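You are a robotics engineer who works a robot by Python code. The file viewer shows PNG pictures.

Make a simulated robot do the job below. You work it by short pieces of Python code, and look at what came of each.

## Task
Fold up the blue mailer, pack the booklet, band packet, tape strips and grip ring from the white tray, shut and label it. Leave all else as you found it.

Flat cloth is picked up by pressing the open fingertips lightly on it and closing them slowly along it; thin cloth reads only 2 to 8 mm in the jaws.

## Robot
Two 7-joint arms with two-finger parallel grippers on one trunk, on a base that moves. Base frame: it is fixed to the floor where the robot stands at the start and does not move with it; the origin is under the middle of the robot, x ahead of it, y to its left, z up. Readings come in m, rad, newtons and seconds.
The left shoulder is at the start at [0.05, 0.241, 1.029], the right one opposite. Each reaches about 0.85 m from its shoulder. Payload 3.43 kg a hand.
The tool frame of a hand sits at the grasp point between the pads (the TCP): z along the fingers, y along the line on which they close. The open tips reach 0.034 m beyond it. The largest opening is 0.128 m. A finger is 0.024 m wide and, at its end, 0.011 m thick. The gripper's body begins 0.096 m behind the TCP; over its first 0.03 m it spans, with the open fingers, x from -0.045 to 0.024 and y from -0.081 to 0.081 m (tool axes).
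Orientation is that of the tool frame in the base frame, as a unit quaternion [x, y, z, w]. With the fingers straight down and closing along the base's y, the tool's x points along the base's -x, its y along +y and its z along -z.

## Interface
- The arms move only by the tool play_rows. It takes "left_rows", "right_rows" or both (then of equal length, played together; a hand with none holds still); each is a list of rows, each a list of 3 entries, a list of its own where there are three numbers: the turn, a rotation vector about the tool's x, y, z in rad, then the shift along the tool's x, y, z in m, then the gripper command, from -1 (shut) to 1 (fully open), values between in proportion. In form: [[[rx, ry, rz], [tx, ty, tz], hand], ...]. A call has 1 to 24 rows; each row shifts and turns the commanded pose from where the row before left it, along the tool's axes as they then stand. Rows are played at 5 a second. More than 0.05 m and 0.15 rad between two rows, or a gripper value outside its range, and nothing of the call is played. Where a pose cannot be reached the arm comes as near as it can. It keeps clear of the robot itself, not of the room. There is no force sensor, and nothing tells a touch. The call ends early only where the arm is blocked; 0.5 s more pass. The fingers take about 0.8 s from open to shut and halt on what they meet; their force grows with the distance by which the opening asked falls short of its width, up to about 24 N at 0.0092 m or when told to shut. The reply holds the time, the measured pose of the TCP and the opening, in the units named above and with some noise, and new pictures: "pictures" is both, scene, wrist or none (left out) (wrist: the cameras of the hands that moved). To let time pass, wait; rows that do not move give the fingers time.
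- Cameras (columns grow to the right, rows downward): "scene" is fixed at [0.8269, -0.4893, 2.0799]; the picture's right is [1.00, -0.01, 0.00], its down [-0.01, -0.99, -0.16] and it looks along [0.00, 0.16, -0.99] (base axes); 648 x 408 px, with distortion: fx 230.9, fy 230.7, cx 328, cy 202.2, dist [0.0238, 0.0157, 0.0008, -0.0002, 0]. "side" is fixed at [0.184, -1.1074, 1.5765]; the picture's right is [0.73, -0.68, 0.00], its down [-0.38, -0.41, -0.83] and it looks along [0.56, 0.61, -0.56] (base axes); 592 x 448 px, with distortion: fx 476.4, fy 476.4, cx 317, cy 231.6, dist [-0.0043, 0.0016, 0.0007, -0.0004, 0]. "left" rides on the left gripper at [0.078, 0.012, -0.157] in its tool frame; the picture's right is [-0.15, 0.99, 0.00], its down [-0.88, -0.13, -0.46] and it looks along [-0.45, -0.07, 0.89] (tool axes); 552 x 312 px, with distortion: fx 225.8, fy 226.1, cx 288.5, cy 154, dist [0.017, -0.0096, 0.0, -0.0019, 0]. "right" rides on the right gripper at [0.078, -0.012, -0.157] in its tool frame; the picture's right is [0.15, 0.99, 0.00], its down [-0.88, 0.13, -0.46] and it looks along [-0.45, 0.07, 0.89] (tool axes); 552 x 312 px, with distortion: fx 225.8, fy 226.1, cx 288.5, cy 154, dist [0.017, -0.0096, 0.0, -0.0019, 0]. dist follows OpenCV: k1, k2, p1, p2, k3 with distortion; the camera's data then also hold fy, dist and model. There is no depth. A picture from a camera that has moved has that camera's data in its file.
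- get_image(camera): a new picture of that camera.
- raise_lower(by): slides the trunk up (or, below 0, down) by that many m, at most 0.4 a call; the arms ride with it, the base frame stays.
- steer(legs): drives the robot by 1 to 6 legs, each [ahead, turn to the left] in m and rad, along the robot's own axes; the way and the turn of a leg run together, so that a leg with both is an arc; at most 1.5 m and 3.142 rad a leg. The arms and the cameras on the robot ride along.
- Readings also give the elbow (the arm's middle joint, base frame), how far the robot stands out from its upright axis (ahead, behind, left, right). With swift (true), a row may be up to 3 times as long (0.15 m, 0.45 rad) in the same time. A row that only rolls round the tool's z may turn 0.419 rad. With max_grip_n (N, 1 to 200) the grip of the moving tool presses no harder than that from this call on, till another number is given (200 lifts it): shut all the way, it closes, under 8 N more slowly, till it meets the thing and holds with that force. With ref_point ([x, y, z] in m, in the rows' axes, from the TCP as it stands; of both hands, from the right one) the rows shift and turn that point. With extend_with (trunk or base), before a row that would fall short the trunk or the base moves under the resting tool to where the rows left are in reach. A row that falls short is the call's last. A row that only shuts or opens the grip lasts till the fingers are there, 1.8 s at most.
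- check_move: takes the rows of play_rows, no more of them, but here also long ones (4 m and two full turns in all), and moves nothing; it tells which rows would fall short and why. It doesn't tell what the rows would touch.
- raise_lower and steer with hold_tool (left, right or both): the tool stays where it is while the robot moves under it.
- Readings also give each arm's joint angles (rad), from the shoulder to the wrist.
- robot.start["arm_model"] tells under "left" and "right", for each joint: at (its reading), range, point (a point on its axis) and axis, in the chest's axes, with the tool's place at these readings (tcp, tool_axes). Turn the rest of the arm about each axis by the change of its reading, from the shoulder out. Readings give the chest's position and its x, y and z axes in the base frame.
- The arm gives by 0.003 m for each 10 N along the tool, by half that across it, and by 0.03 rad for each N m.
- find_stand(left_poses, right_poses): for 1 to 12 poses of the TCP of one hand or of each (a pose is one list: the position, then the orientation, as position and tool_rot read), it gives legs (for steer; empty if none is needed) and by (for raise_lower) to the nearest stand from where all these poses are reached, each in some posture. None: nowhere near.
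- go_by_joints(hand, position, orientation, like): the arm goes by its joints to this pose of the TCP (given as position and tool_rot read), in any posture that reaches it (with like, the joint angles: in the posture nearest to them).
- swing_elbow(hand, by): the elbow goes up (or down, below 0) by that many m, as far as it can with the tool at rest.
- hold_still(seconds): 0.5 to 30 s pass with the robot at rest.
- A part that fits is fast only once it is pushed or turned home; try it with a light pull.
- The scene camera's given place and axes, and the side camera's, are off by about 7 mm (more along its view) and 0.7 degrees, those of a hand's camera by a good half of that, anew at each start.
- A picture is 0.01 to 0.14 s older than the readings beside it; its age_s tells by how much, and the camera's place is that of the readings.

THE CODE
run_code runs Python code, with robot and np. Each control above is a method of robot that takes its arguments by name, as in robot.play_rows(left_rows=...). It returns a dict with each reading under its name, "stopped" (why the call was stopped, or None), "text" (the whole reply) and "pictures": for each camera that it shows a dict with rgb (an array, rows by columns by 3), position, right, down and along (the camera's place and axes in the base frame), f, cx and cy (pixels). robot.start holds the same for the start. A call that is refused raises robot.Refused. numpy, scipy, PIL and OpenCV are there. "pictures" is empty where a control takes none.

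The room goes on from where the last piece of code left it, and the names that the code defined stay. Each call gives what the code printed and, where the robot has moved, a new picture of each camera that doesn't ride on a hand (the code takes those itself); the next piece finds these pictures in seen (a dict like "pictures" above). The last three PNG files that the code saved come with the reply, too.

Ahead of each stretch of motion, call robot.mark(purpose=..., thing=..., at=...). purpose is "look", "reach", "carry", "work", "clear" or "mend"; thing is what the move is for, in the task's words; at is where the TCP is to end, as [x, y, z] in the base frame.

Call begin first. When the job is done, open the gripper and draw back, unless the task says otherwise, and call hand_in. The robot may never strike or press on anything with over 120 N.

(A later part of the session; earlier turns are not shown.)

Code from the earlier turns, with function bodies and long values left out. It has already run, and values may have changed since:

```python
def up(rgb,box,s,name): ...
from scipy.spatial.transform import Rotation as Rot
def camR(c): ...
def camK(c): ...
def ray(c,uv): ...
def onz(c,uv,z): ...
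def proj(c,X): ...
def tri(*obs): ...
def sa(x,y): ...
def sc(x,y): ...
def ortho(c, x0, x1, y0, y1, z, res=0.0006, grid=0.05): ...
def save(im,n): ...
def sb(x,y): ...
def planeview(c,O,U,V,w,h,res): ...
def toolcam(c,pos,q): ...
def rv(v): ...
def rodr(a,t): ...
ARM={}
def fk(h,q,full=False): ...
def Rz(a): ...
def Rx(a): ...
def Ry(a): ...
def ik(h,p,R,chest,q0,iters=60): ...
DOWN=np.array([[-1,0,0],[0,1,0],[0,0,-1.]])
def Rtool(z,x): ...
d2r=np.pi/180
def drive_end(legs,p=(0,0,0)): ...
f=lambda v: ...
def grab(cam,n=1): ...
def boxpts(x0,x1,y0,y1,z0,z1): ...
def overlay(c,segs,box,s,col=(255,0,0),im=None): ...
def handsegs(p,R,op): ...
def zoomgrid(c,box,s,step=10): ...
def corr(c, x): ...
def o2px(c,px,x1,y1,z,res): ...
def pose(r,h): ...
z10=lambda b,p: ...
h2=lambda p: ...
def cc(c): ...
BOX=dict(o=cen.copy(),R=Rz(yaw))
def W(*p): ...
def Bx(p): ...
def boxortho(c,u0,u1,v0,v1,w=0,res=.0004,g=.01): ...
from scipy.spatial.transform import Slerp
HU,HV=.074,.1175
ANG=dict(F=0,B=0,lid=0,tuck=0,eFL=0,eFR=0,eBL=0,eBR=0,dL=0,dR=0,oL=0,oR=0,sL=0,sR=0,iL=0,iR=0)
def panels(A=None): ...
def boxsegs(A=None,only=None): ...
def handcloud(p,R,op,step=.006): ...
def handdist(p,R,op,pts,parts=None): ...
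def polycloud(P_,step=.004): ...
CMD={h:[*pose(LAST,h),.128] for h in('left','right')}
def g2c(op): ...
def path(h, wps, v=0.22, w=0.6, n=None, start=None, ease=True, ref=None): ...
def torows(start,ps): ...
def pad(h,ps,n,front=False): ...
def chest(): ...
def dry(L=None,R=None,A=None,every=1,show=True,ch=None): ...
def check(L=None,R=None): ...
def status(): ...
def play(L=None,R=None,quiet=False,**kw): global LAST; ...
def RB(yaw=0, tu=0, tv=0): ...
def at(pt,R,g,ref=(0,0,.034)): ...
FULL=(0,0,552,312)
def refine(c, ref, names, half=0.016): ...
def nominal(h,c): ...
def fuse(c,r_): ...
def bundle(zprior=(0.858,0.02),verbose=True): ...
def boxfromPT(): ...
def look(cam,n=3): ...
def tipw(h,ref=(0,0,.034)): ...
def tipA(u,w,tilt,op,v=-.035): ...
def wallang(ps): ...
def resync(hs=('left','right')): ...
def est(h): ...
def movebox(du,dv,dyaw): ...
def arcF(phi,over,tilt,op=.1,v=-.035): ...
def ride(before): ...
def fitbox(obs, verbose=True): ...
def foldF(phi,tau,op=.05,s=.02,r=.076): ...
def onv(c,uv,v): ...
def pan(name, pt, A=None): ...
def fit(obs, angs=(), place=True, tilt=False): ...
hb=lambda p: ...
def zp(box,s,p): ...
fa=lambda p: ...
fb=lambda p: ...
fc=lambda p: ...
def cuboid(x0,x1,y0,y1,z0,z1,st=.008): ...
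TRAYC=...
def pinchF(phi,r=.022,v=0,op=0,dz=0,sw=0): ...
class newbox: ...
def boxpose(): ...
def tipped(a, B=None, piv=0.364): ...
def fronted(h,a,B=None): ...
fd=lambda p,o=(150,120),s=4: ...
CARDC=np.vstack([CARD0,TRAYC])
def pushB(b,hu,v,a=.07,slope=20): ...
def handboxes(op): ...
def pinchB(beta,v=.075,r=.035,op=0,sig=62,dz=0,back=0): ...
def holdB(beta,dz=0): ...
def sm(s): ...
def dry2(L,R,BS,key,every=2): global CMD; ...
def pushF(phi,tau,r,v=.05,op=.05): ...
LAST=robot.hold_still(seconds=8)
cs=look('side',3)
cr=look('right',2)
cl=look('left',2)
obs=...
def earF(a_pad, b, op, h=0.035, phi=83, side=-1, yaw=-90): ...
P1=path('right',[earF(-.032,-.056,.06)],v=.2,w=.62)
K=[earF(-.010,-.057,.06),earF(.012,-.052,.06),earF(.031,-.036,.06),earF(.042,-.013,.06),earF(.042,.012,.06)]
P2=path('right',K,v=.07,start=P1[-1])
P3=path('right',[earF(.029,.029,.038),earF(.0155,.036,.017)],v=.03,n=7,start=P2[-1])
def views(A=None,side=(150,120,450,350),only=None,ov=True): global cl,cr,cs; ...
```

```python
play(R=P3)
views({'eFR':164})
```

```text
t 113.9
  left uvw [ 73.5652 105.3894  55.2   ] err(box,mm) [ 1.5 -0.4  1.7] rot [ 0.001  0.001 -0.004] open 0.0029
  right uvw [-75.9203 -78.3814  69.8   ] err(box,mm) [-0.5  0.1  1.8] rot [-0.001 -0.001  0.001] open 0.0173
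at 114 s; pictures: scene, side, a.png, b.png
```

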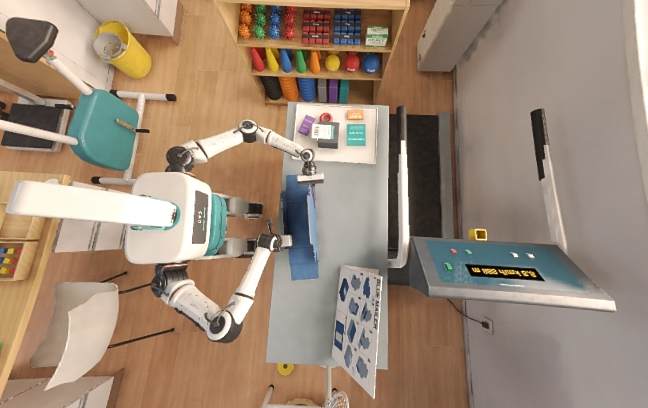

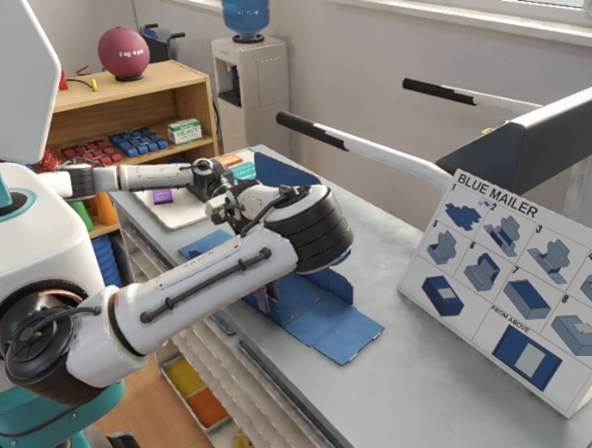

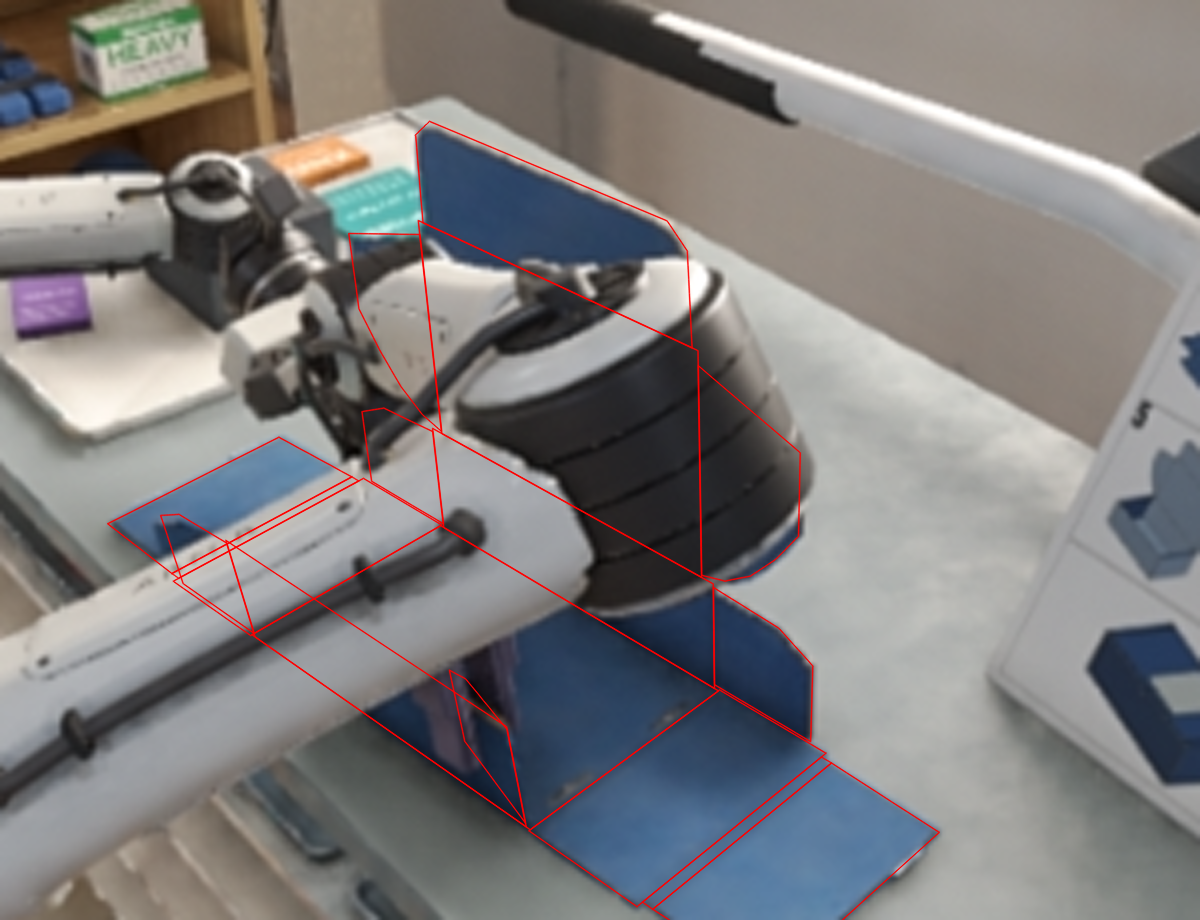

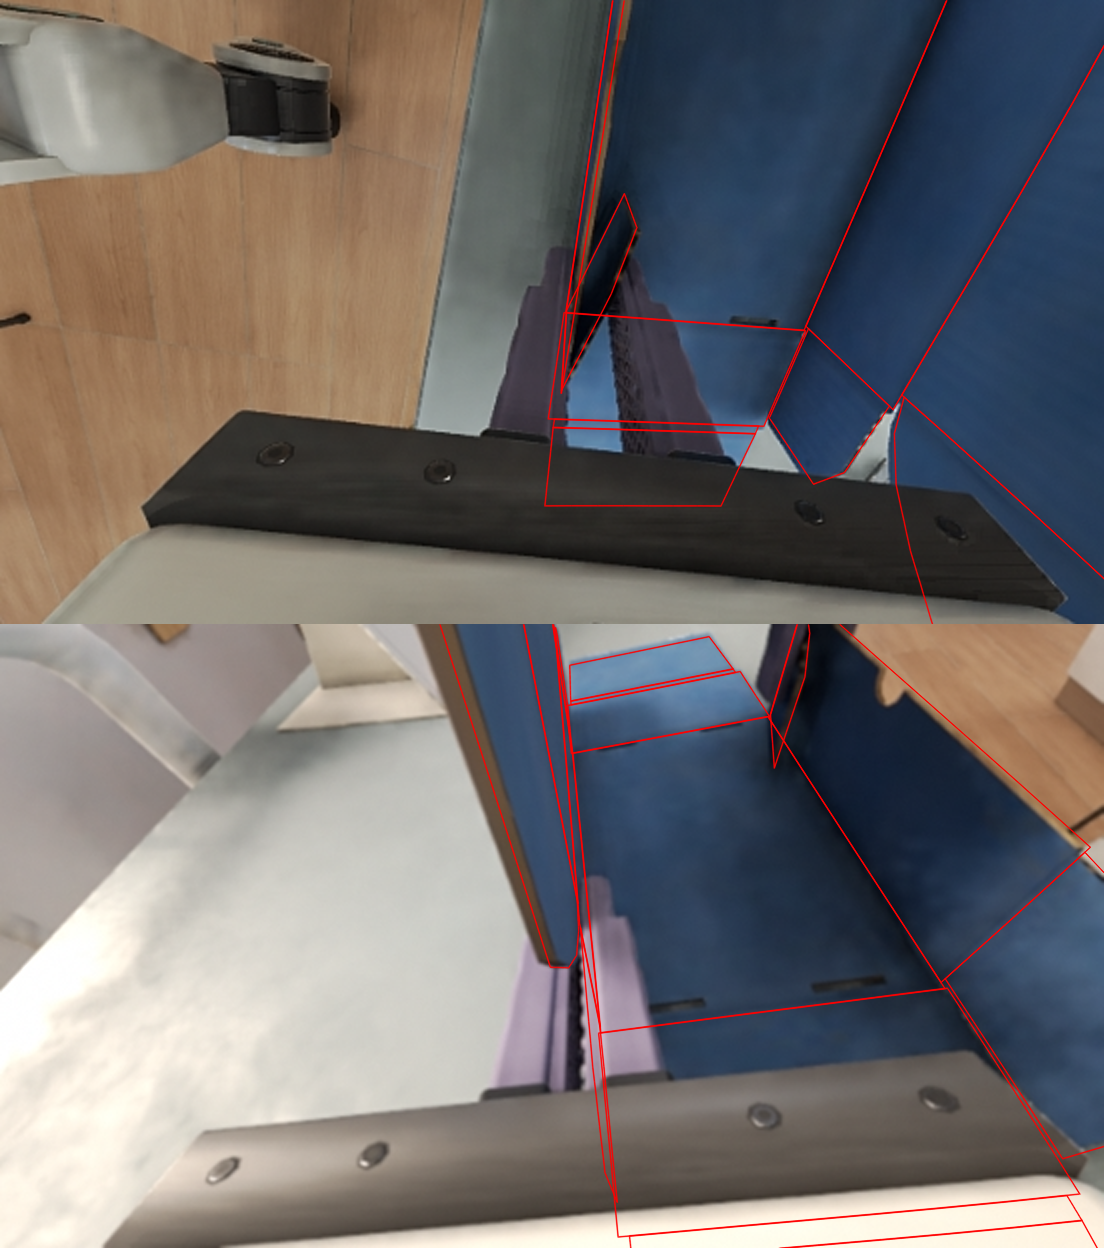

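```python
LAST=robot.hold_still(seconds=5)
P=path('right',[earF(.030,.026,.045,h=.037),earF(.042,.005,.06,h=.04),earF(.044,-.035,.06,h=.045)],v=.08)
robot.mark(purpose='clear',thing='blue mailer, front right ear',at=list(P[-1][0]))
play(R=P)
views({'eFR':90})
```

```text
t 120.4
  left uvw [ 73.5391 105.0905  55.2   ] err(box,mm) [ 1.4 -0.7  1.7] rot [ 0.002  0.001 -0.   ] open 0.0029
  right uvw [ -70.1067 -150.7635   80.    ] err(box,mm) [-0.4 -1.3  1.2] rot [0.003 0.003 0.004] open 0.0603
at 120 s; pictures: scene, side, a.png, b.png
```

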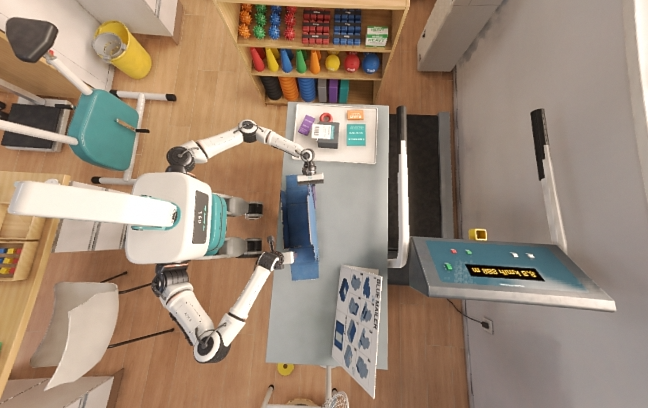

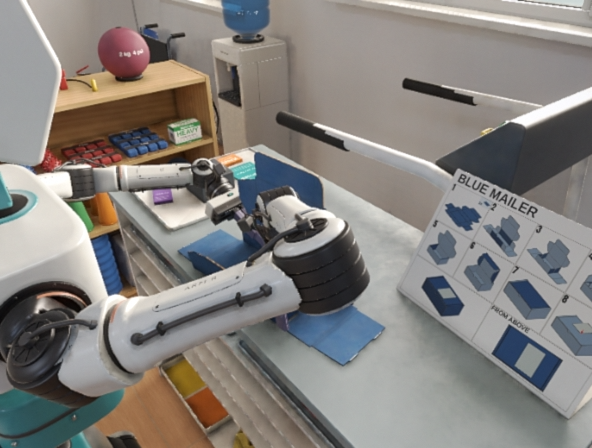

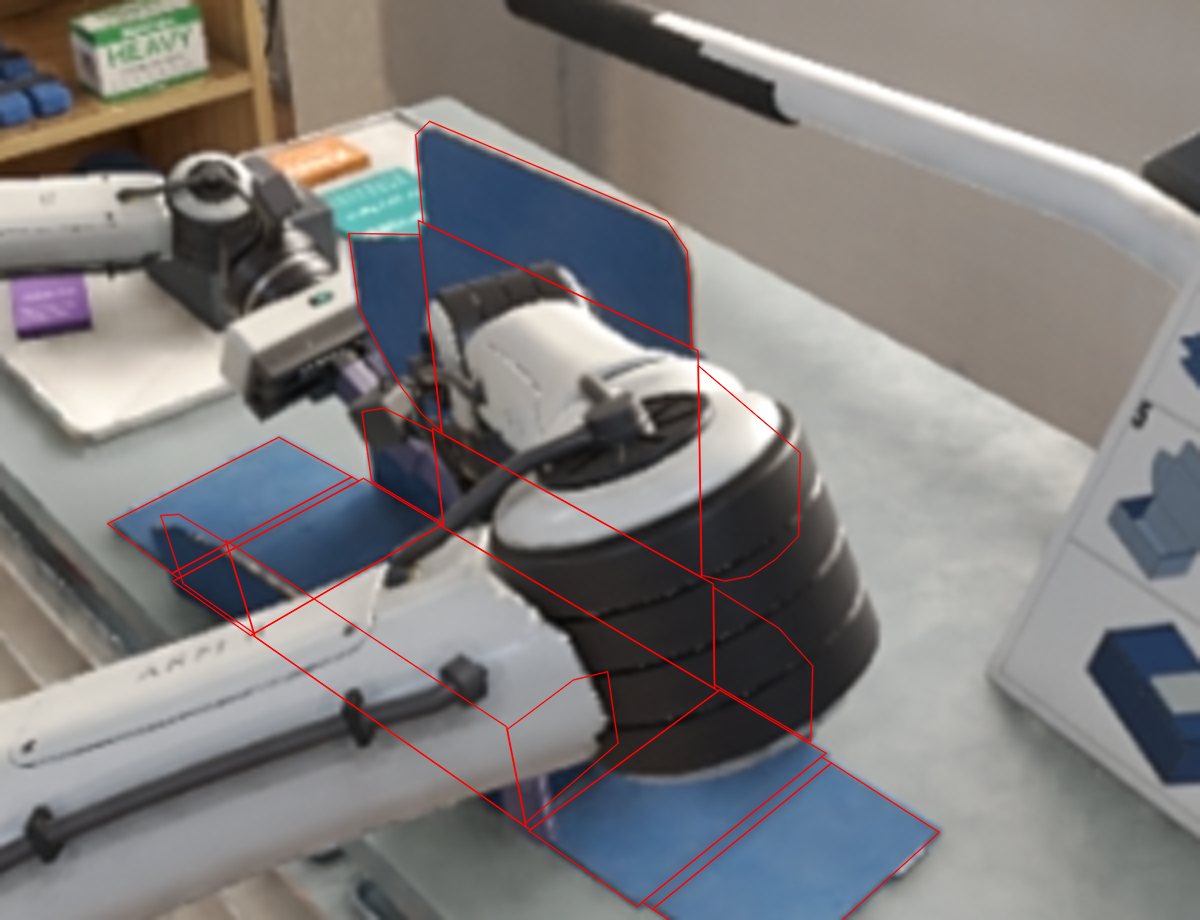

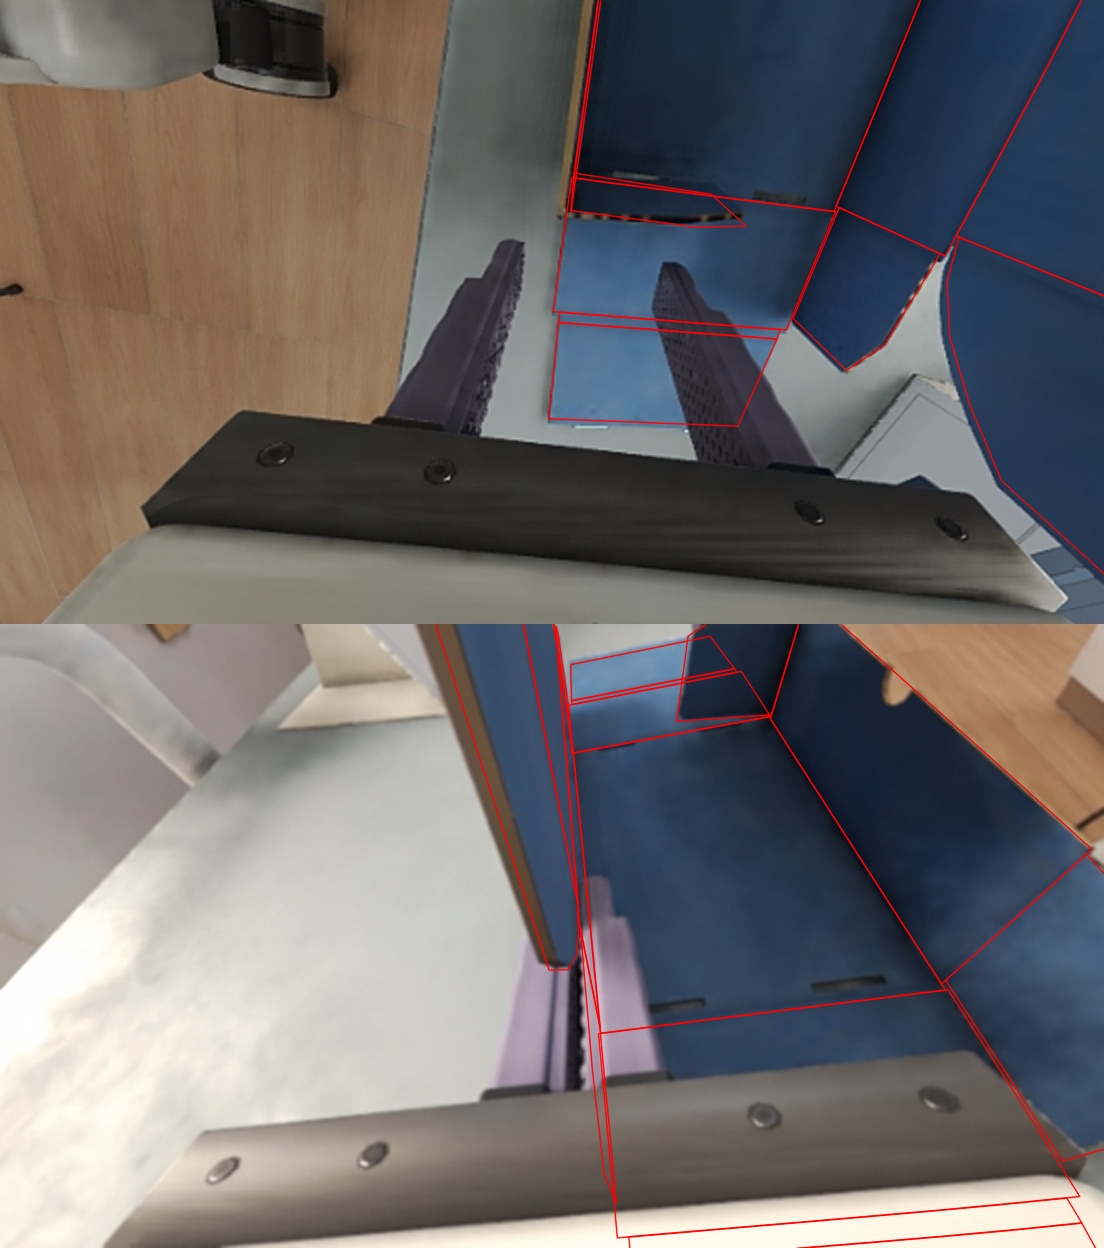

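```python
ANG['F']=81;ANG['eFR']=94
def earB(a_pad,b,op,sig=65,tu=0,h=.045,beta=92,side=-1):
    # near finger's pad at a_pad in front of the back wall's mid plane; b: upper tip corner, inward from the ear's crease
    av=np.array([-np.sin(beta*d2r),0,np.cos(beta*d2r)]);hv=np.array([np.cos(beta*d2r),0,np.sin(beta*d2r)])
    R=BOX['R']@Ry((90-beta)*d2r)@Ry(0)@Rx(-side*sig*d2r)@Ry(-tu*d2r)@Rz(side*90*d2r)@DOWN
    pt=np.array([HU,side*(.1145-b),-.00135])+av*a_pad+hv*h
    ysg=np.sign((BOX['R'].T@R[:,1])@av)
    return at(pt,R,op,(.012,ysg*op/2,.034))
P1=path('right',[earB(.05,-.085,.03,30,8),earB(-.012,-.090,.012,43,8),earB(-.027,-.078,.012,45,8),earB(-.027,-.055,.012,47,7)],v=.16,w=.6)
K=[earB(-.008,-.049,.02,49,5),earB(.013,-.043,.036,52,3),earB(.031,-.025,.052,56,1),earB(.042,-.001,.06,60),earB(.042,.024,.06,63)]
P2=path('right',K,v=.07,start=P1[-1])
P3=path('right',[earB(.029,.041,.038),earB(.0155,.048,.017)],v=.03,n=7,start=P2[-1])
print(len(P1),len(P2),len(P3))
dry(R=P1+P2+P3,every=1)
print(check(R=P1+P2+P3))
```

```text
9 8 7
 0 | r ik 0/0.00 mg0.61(j4) z40 card216  | hh 235
 1 | r ik 0/0.00 mg0.67(j4) z38 card199  | hh 246
 2 | r ik 0/0.00 mg0.74(j6) z35 card179  | hh 257
 3 | r ik 0/0.00 mg0.77(j6) z33 card157  | hh 266
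 4 | r ik 0/0.00 mg0.79(j6) z31 card134  | hh 271
 5 | r ik 0/0.00 mg0.77(j6) z29 card112 eBR:20 | hh 272
 6 | r ik 0/0.00 mg0.71(j6) z29 card89 eBR:19 | hh 273
 7 | r ik 0/0.00 mg0.68(j6) z29 card71 eBR:18 | hh 262
 8 | r ik 0/0.00 mg0.68(j6) z28 card70 eBR:14 | hh 239
 9 | r ik 0/0.00 mg0.67(j6) z28 card74 eBR:1 | hh 235
10 | r ik 0/0.00 mg0.65(j6) z27 card78 eBR:3 | hh 230
11 | r ik 0/0.00 mg0.63(j6) z26 card81 eBR:20 | hh 223
12 | r ik 0/0.00 mg0.62(j6) z25 card82 eBR:20 | hh 210
13 | r ik 0/0.00 mg0.64(j6) z24 card84 eBR:18 | hh 196
14 | r ik 0/0.00 mg0.65(j6) z23 card85 eBR:18 B:18 | hh 182
15 | r ik 0/0.00 mg0.66(j6) z23 card85 eBR:18 B:18 | hh 171
16 | r ik 0/0.00 mg0.68(j6) z23 card85 eBR:18 B:18 | hh 161
17 | r ik 0/0.00 mg0.68(j6) z23 card85 eBR:16 B:16 | hh 158
18 | r ik 0/0.00 mg0.68(j6) z23 card85 eBR:14 B:14 | hh 154
19 | r ik 0/0.00 mg0.69(j6) z23 card85 eBR:12 B:12 | hh 150
20 | r ik 0/0.00 mg0.69(j6) z23 card84 B:10 eBR:10 dR:19 | hh 146
21 | r ik 0/0.00 mg0.69(j6) z23 card84 B:7 eBR:7 dR:16 | hh 142
22 | r ik 0/0.00 mg0.70(j6) z23 card84 B:4 eBR:4 dR:14 | hh 139
23 | r ik 0/0.00 mg0.70(j6) z23 card84 B:1 eBR:1 dR:12 | hh 137
every row is in reach
at 120 s; pictures: scene, side
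```

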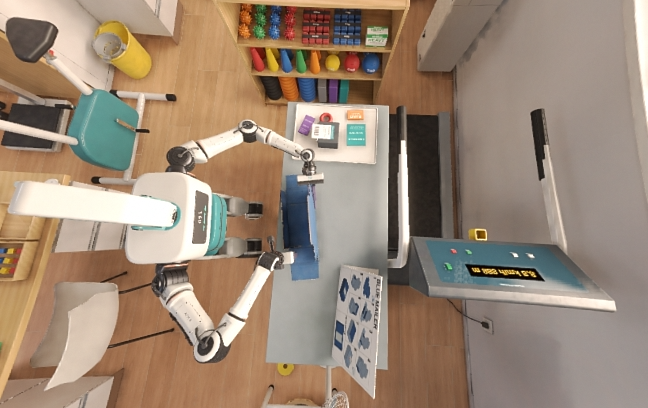

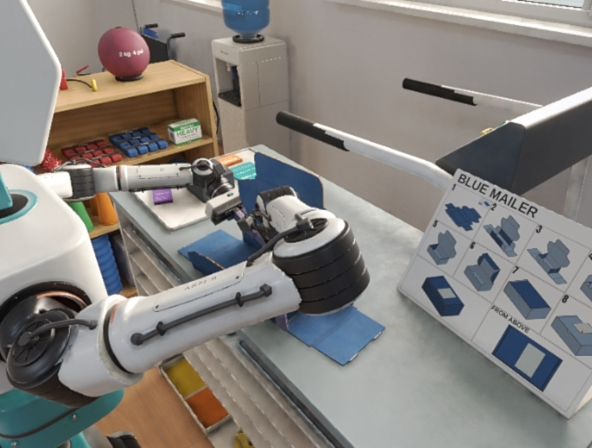

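```python
P1=path('right',[earB(.05,-.085,.03,30,8),earB(-.012,-.090,.012,43,8),earB(-.027,-.078,.012,45,8),earB(-.027,-.055,.012,47,7)],n=11)
P2=path('right',K,n=10,start=P1[-1])
robot.mark(purpose='reach',thing='blue mailer, back right ear',at=list(P1[-1][0]))
play(R=P1,quiet=True)
robot.mark(purpose='work',thing='blue mailer, fold back right ear',at=list(P3[-1][0]))
play(R=P2)
views({'eBR':120})
```

```text
t 125.7
  left uvw [ 73.4519 104.0944  54.    ] err(box,mm) [ 1.3 -1.7  0.5] rot [ 0.001  0.005 -0.005] open 0.0029
  right uvw [  60.7518 -125.9742   48.7   ] err(box,mm) [0.5 0.3 0.8] rot [-0.003 -0.002  0.002] open 0.0603
at 126 s; pictures: scene, side, a.png, b.png
```

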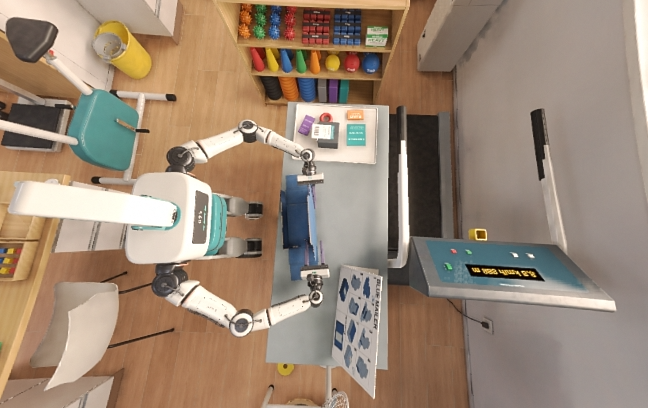

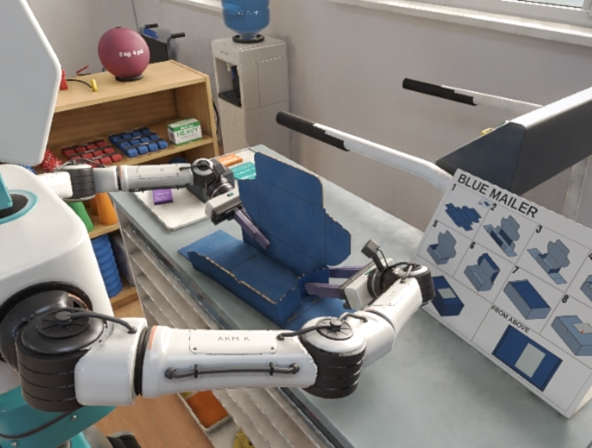

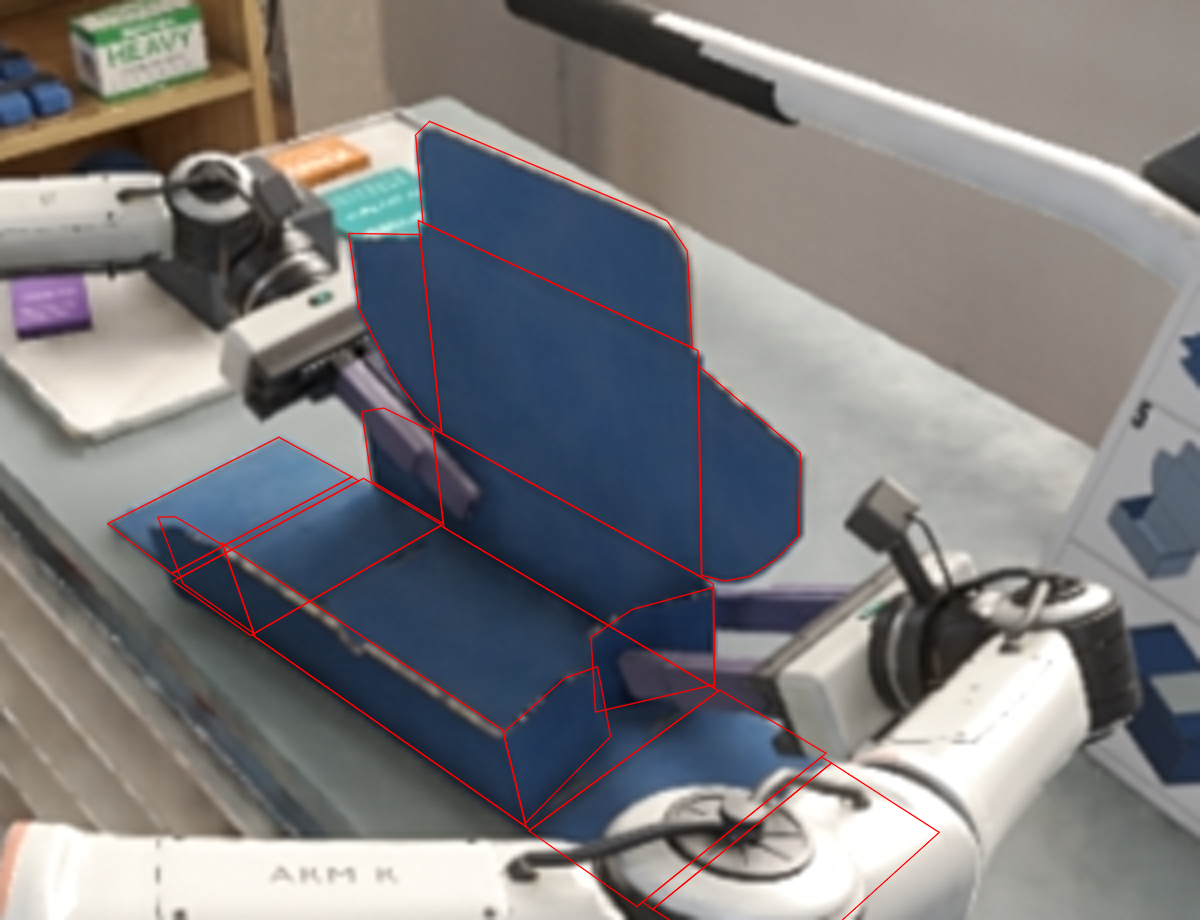

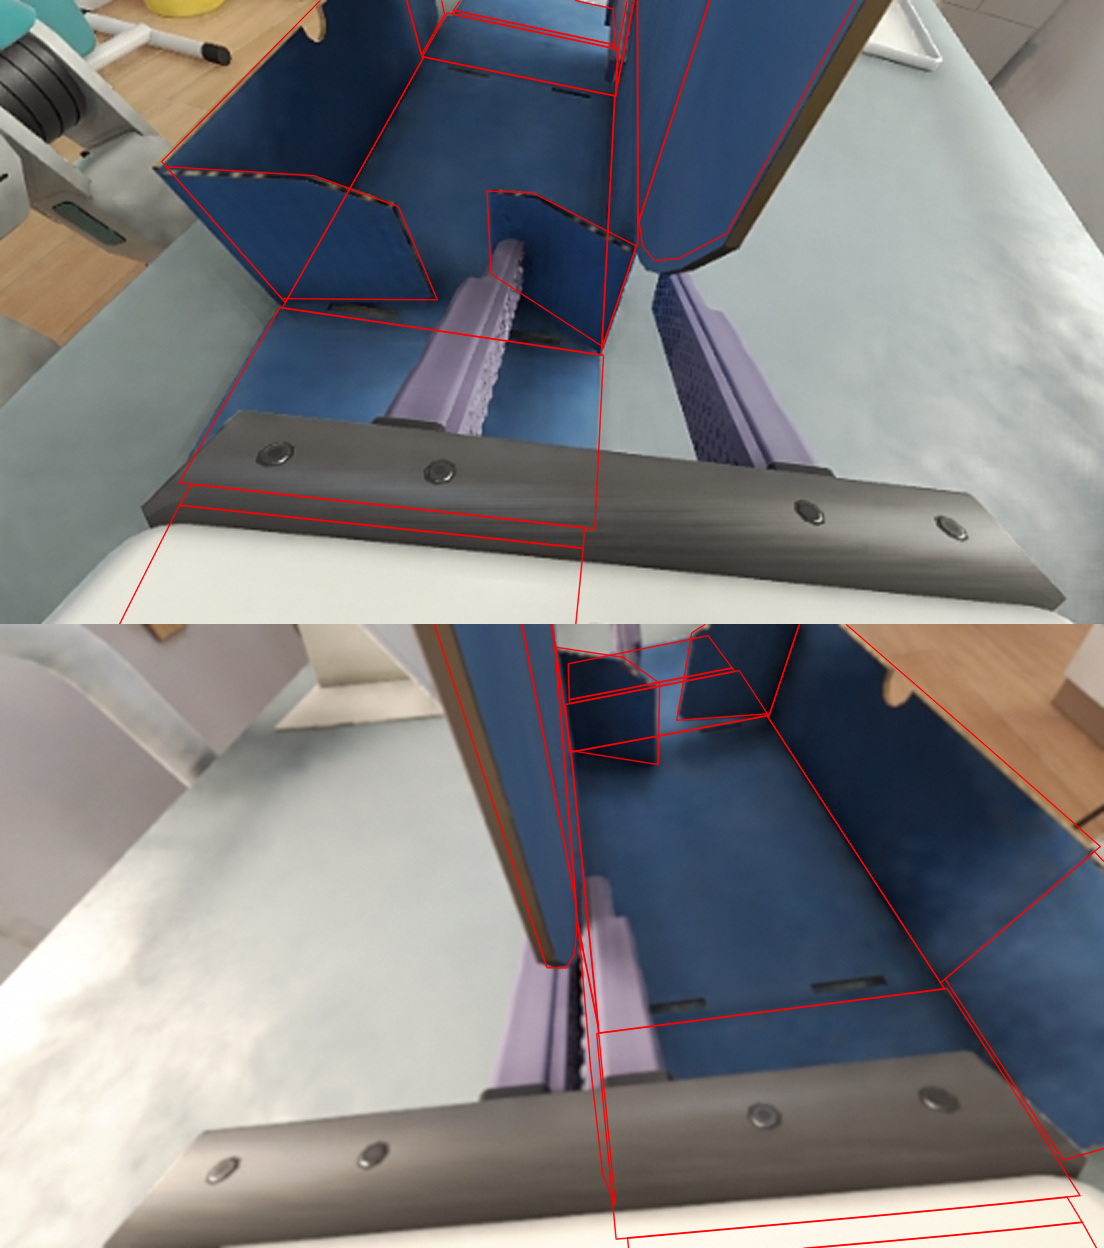

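```python
play(R=P3)
LAST=robot.hold_still(seconds=4.5)
views({'eBR':164})
```

```text
t 128.4
  left uvw [ 73.7682 104.2674  54.    ] err(box,mm) [ 1.7 -1.5  0.5] rot [ 0.002  0.004 -0.002] open 0.0029
  right uvw [  63.978  -102.8675   47.6   ] err(box,mm) [-1.3 -0.5  0.7] rot [-0.001  0.     0.006] open 0.0205
at 133 s; pictures: scene, side, a.png, b.png
```

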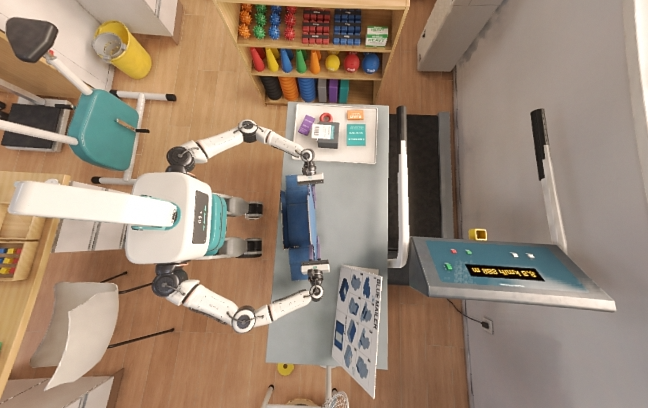

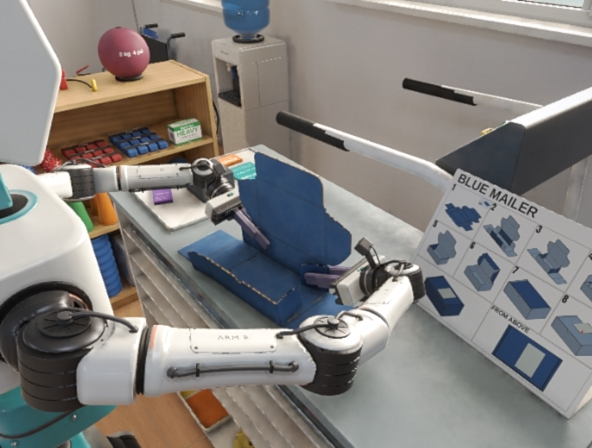

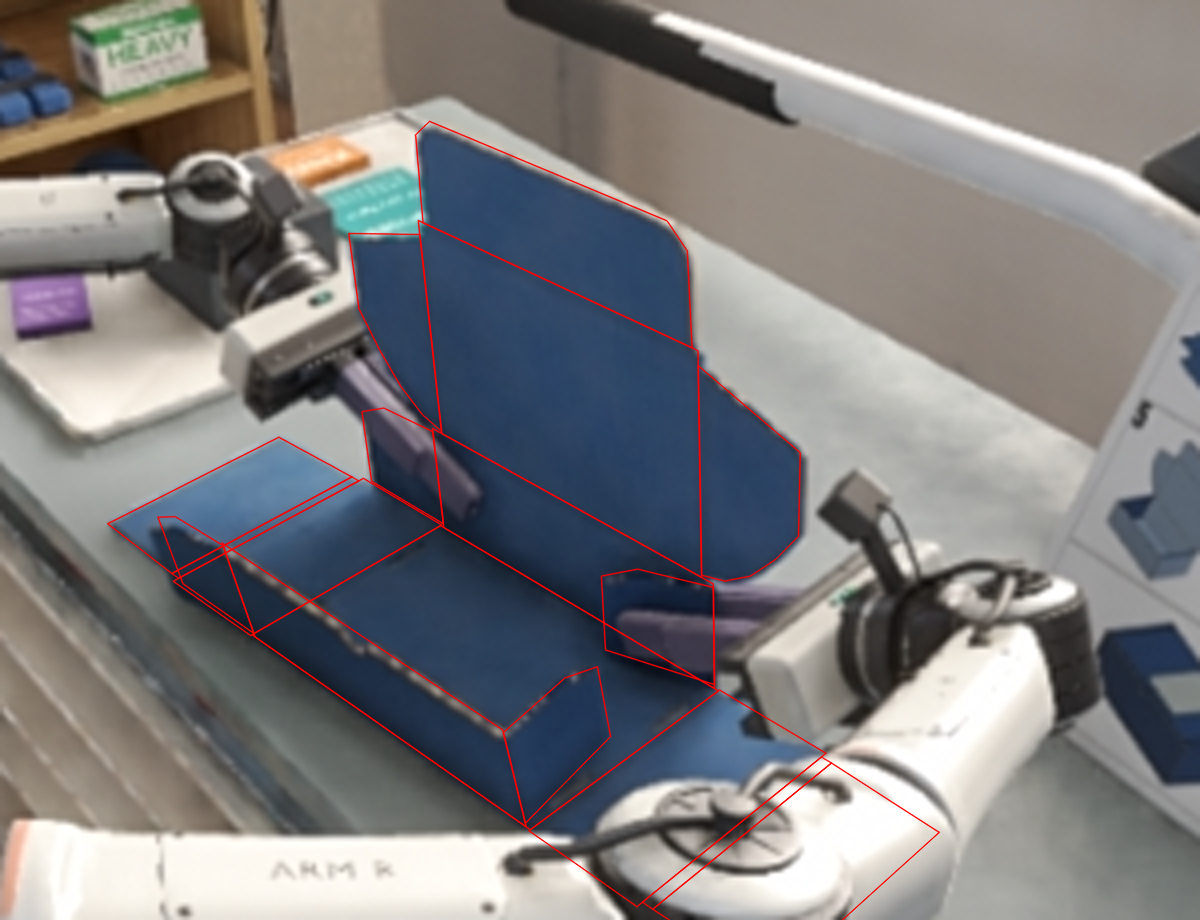

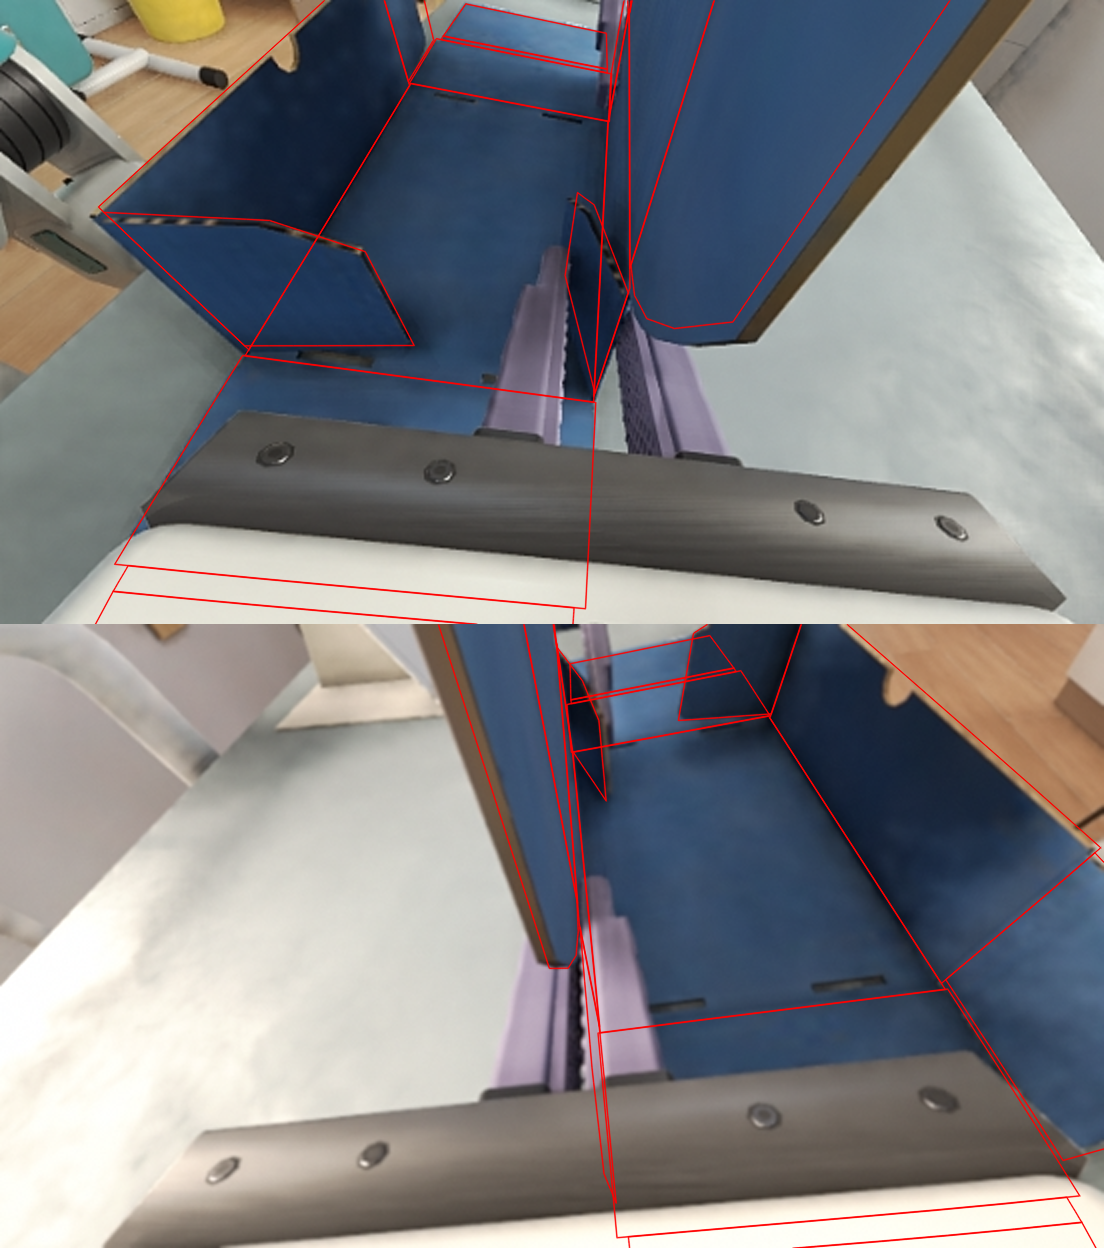

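```python
ANG['eBR']=92
def rolled(pose_,deg,v0=HV,w0=-.0027):
    Q=BOX['R']@Rx(deg*d2r)@BOX['R'].T;c=W(0,v0,w0)
    return [c+Q@(pose_[0]-c),Q@pose_[1],pose_[2]]
def lowc(v,w,tv,op=0,u=0,side=-1,tu=0):
    # lowest tip corner (outer edge of the trailing finger) at (v,w)
    return at((u,v,w),RB(0,tu,-side*tv),op,(0,side*(op/2+.0105),.034))
R1=path('right',[earB(.030,.036,.045),earB(.042,.012,.06,63),earB(.044,-.035,.06,60,h=.052)],v=.09)
R2=path('right',[at((.025,-.24,.065),RB(-50,0,56),.02),at((.003,-.305,.04),RB(-10,0,54),.0),lowc(-.302,.002,54)],v=.16,w=.62,start=R1[-1])
nR=len(R1)+len(R2)
L2=[rolled(holdB(92-6*s,.0005),-6*s) for s in [sm(x) for x in np.arange(1,8)/7]]
LL=[CMD['left']]*(nR-7)+L2
print(len(R1),len(R2))
dry(L=LL,R=R1+R2,every=2)
print(check(L=LL,R=R1+R2))
print(RB(0,0,54)[:,1]@BOX['R'])
```

```text
6 15
 0 | l ik 0/0.00 mg0.94(j6) z30 card69 B:-0 eBL:-0 dL:7 | r ik 0/0.00 mg0.74(j6) z23 card82 eBR:-5 B:12 dR:20 | hh 146
 2 | l ik 0/0.00 mg0.94(j6) z30 card69 B:-0 eBL:-0 dL:7 | r ik 0/0.00 mg0.69(j6) z23 card83 eBR:-5 B:18 | hh 176
 4 | l ik 0/0.00 mg0.93(j6) z30 card69 B:-0 eBL:-0 dL:7 | r ik 0/0.00 mg0.62(j6) z28 card83  | hh 207
 6 | l ik 0/0.00 mg0.93(j6) z30 card69 B:-0 eBL:-0 dL:7 | r ik 0/0.00 mg0.56(j6) z34 card90  | hh 230
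 8 | l ik 0/0.00 mg0.93(j6) z30 card69 B:-0 eBL:-0 dL:7 | r ik 0/0.00 mg0.51(j6) z41 card106  | hh 252
10 | l ik 0/0.00 mg0.93(j6) z30 card69 B:-0 eBL:-0 dL:7 | r ik 0/0.00 mg0.45(j6) z46 card125  | hh 277
12 | l ik 0/0.00 mg0.92(j6) z30 card69 B:-0 eBL:-0 dL:7 | r ik 0/0.00 mg0.40(j6) z49 card138  | hh 305
14 | l ik 0/0.00 mg0.92(j6) z31 card67 eBL:-0 B:-0 dL:8 | r ik 0/0.00 mg0.32(j6) z46 card142  | hh 337
16 | l ik 0/0.00 mg0.88(j6) z32 card55 eBL:-3 B:-3 dL:9 | r ik 0/0.00 mg0.06(j7) z40 card136  | hh 365
18 | l ik 0/0.00 mg0.83(j6) z33 card42 eBL:-6 B:-5 lid:10 | r ik 0/0.12 mg0.00(j7) z32 card132  | hh 378
20 | l ik 0/0.00 mg0.80(j6) z34 card35 eBL:-8 B:-5 lid:10 | r ik 0/0.30 mg0.00(j7) z4 card115  | hh 371
right hand would fall short: row 19, 20, 21 (row 19: joint 6, 7 at its end (1 is at the shoulder); short by 0.006 m and 0.087 rad; another posture of the arm reaches the last pose; with extend_with the robot looks for a place from which the rows are in reach)
[0.     0.5878 0.809 ]
at 133 s; pictures: scene, side
```

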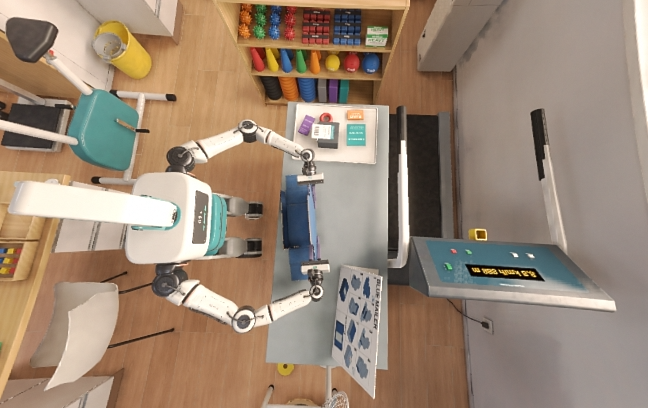

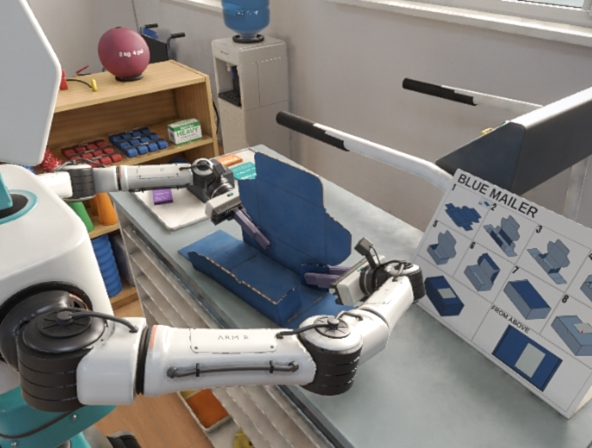

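```python
print(LAST['right_joint angles'],ARM['right']['rng'])
q0=np.array(LAST['right_joint angles'])
for yaw,tu in[(0,0),(0,15),(0,25),(0,35),(-15,15),(-180,15),(-180,25)]:
    q=q0.copy();txt=''
    for (v,w,tv) in[(-.302,.005,52),(-.22,.06,52),(-.12,.08,50),(-.10,.065,20),(-.115,.03,0)]:
        p,R,g=at((0,v,w),RB(yaw,tu,tv),0)
        if v==-.302:
            for s in np.linspace(0,1,8)[1:]:
                Ri=Slerp([0,1],Rot.from_matrix([CMD['right'][1],R]))(s).as_matrix();q,ep,er,mg,_=ik('right',CMD['right'][0]*(1-s)+p*s,Ri,chest(),q,40)
        q,ep,er,mg,_=ik('right',p,R,chest(),q,60);txt+=' | %.0f/%.2f mg%.2f j6 %.2f j7 %.2f'%(ep*1e3,er,mg,q[5],q[6])
    print(yaw,tu,txt)
```

```text
[1.326, 0.602, -1.625, 0.908, -0.417, 1.218, -1.752] [[-1.1519  2.9671]
 [-0.4014  2.5656]
 [-2.5656  2.5656]
 [ 0.0349  2.5133]
 [-2.8623  2.8623]
 [-2.0071  2.0071]
 [-3.002   3.002 ]]
0 0  | 0/0.31 mg0.00 j6 1.85 j7 -3.00 | 0/0.00 mg0.02 j6 1.66 j7 -2.98 | 0/0.00 mg0.29 j6 1.48 j7 -2.71 | 0/0.00 mg0.56 j6 1.45 j7 -2.37 | 0/0.00 mg0.52 j6 1.49 j7 -2.23
0 15  | 0/0.13 mg0.00 j6 1.62 j7 -3.00 | 0/0.00 mg0.17 j6 1.43 j7 -2.84 | 0/0.00 mg0.46 j6 1.23 j7 -2.55 | 0/0.00 mg0.68 j6 1.29 j7 -2.15 | 0/0.00 mg0.64 j6 1.36 j7 -1.99
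0 25  | 0/0.07 mg0.00 j6 1.43 j7 -3.00 | 0/0.00 mg0.24 j6 1.25 j7 -2.76 | 0/0.00 mg0.58 j6 1.02 j7 -2.42 | 0/0.00 mg0.49 j6 1.22 j7 -1.98 | 0/0.00 mg0.53 j6 1.33 j7 -1.83
0 35  | 0/0.03 mg0.00 j6 1.23 j7 -3.00 | 0/0.00 mg0.32 j6 1.01 j7 -2.69 | 0/0.00 mg0.42 j6 0.78 j7 -2.20 | 0/0.00 mg0.34 j6 1.19 j7 -1.82 | 0/0.00 mg0.38 j6 1.34 j7 -1.68
-15 15  | 0/0.00 mg0.10 j6 1.49 j7 -2.90 | 0/0.00 mg0.41 j6 1.37 j7 -2.59 | 0/0.00 mg0.71 j6 1.19 j7 -2.29 | 0/0.00 mg0.68 j6 1.29 j7 -1.89 | 0/0.00 mg0.63 j6 1.37 j7 -1.73
-180 15  | 0/0.00 mg0.79 j6 1.22 j7 -0.20 | 0/0.00 mg0.93 j6 1.08 j7 0.12 | 0/0.00 mg0.77 j6 0.94 j7 0.49 | 0/0.00 mg0.68 j6 1.22 j7 1.00 | 0/0.00 mg0.64 j6 1.37 j7 1.15
-180 25  | 0/0.00 mg1.07 j6 0.94 j7 -0.21 | 0/0.00 mg0.79 j6 0.81 j7 0.16 | 0/0.00 mg0.58 j6 0.72 j7 0.67 | 0/0.00 mg0.49 j6 1.16 j7 1.18 | 0/0.00 mg0.53 j6 1.35 j7 1.30
at 133 s; pictures: none, as the robot has not moved
```

```python
B0={k:v.copy() for k,v in BOX.items()}
def setroll(deg,v0=HV,w0=-.0027):
    Q=B0['R']@Rx(deg*d2r)@B0['R'].T;c=B0['o']+B0['R']@np.array([0,v0,w0])
    BOX['o']=c+Q@(B0['o']-c);BOX['R']=Q@B0['R']
def unroll(): BOX['o']=B0['o'].copy();BOX['R']=B0['R'].copy()
def tipat(pt,R,op,dirv):
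    # the tip corner that leads along dirv (box axes) is put at pt's v,w; the tips' middle at pt's u
    C=np.array([[x,y*(op/2+.0105),.034] for x in(-.012,.012) for y in(-1,1)]);D=(C@R.T)@BOX['R']
    d=np.array(dirv,float);sc=D@d;m=sc>sc.max()-.002;c=D[m].mean(0);c=c+d/(d@d)*(sc.max()-c@d);c[0]=D.mean(0)[0]
    return [W(*pt)-BOX['R']@c,R,op]
Ra=RB(-90,14,62)
R1=path('right',[earB(.030,.036,.045),earB(.042,.012,.06,63),earB(.044,-.035,.06,60,h=.052)],v=.09)
R2=path('right',[at((.025,-.235,.055),RB(-90,8,61),.02),at((.006,-.297,.045),Ra,.0),tipat((.004,-.301,.0015),Ra,0,(0,0,-1))],v=.15,w=.62,start=R1[-1])
nR=len(R1)+len(R2);ss=[0]*(nR-6)+[sm(x) for x in np.arange(1,7)/6]
LL=[rolled(holdB(92-6*s,.0005),-7*s) for s in ss]
print(len(R1),len(R2))
def Af(i): setroll(-7*ss[i]);return {'B':92-6*ss[i],'oL':7*ss[i]}
dry(L=LL,R=R1+R2,A=Af);unroll()
print(check(L=LL,R=R1+R2))
```

```text
6 8
 0 | l ik 0/0.00 mg0.94(j6) z30 card69 B:-0 eBL:-0 dL:7 | r ik 0/0.00 mg0.74(j6) z23 card82 eBR:-5 B:12 dR:20 | hh 146
 1 | l ik 0/0.00 mg0.94(j6) z30 card69 B:-0 eBL:-0 dL:7 | r ik 0/0.00 mg0.71(j6) z23 card82 eBR:-5 B:16 | hh 159
 2 | l ik 0/0.00 mg0.93(j6) z30 card69 B:-0 eBL:-0 dL:7 | r ik 0/0.00 mg0.68(j6) z23 card83 eBR:-5 B:18 | hh 176
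 3 | l ik 0/0.00 mg0.93(j6) z30 card69 B:-0 eBL:-0 dL:7 | r ik 0/0.00 mg0.64(j6) z25 card83 eBR:10 B:18 | hh 193
 4 | l ik 0/0.00 mg0.93(j6) z30 card69 B:-0 eBL:-0 dL:7 | r ik 0/0.00 mg0.61(j6) z28 card83  | hh 207
 5 | l ik 0/0.00 mg0.93(j6) z30 card69 B:-0 eBL:-0 dL:7 | r ik 0/0.00 mg0.58(j6) z30 card83  | hh 219
 6 | l ik 0/0.00 mg0.92(j6) z30 card69 B:-0 eBL:-0 dL:7 | r ik 0/0.00 mg0.60(j6) z36 card92  | hh 237
 7 | l ik 0/0.00 mg0.92(j6) z30 card69 B:-0 eBL:-0 dL:7 | r ik 0/0.00 mg0.61(j6) z41 card101  | hh 257
 8 | l ik 0/0.00 mg0.91(j6) z31 card66 eBL:-0 B:-0 dL:7 | r ik 0/0.00 mg0.63(j6) z44 card110  | hh 281
 9 | l ik 0/0.00 mg0.89(j6) z32 card59 B:-0 eBL:-0 dL:7 | r ik 0/0.00 mg0.63(j6) z46 card117  | hh 308
10 | l ik 0/0.00 mg0.86(j6) z33 card49 eBL:-0 B:-0 dL:7 | r ik 0/0.00 mg0.62(j6) z43 card123 iR:17 | hh 343
11 | l ik 0/0.00 mg0.83(j6) z34 card40 B:-0 eBL:-0 dL:7 | r ik 0/0.00 mg0.62(j6) z38 card126  | hh 368
12 | l ik 0/0.00 mg0.81(j6) z34 card33 eBL:-0 B:-0 dL:7 | r ik 0/0.00 mg0.64(j6) z28 card123 iR:17 | hh 373
13 | l ik 0/0.00 mg0.80(j6) z34 card31 B:-0 eBL:-0 dL:7 | r ik 0/0.00 mg0.64(j6) z4 card112  | hh 375
every row is in reach
at 133 s; pictures: scene, side
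```

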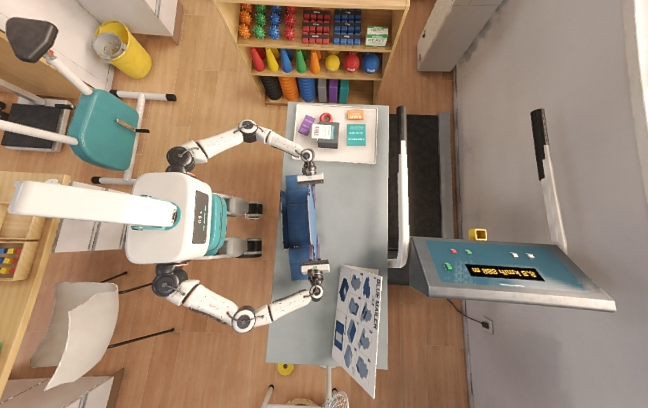

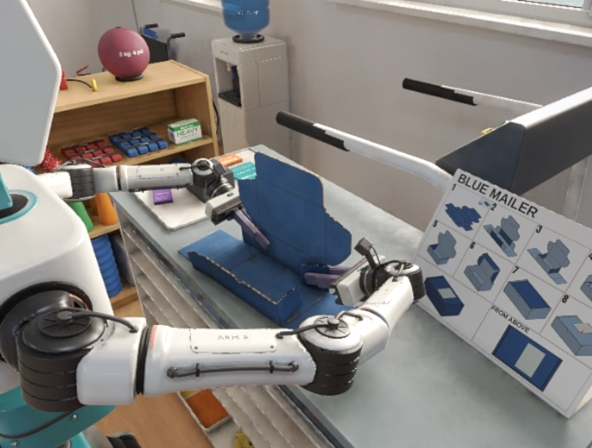

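```python
p,R,g=LL[-1];hc=handcloud(p,R,g)
from scipy.spatial import cKDTree
d,i=cKDTree(CARDC).query(hc);j=d.argmin();print(d[j],hc[j],CARDC[i[j]],(hc[j]-p)@R)
print(TRAYC.min(0),TRAYC.max(0))
q,ep,er,mg,pts=ik('left',p,R,chest(),np.array(LAST['left_joint angles']),40);print(np.round(pts,3))
c=look('scene',3);save(overlay(c,[],(240,90,400,210),7),'a.png')
c=look('side',3);save(overlay(c,[],(120,130,280,250),7),'b.png')
```

```text
0.030566120742746145 [ 0.7641 -0.0144  0.9607] [0.763 0.008 0.94 ] [-0.04  -0.04  -0.275]
[ 0.613 -0.082  0.86 ] [1.097 0.272 0.94 ]
[[ 0.211 -0.226  1.157]
 [ 0.21  -0.162  1.157]
 [ 0.275 -0.108  1.12 ]
 [ 0.441  0.004  1.034]
 [ 0.537 -0.006  1.015]
 [ 0.73  -0.067  0.989]
 [ 0.733 -0.119  0.973]]
at 133 s; pictures: a.png, b.png
```

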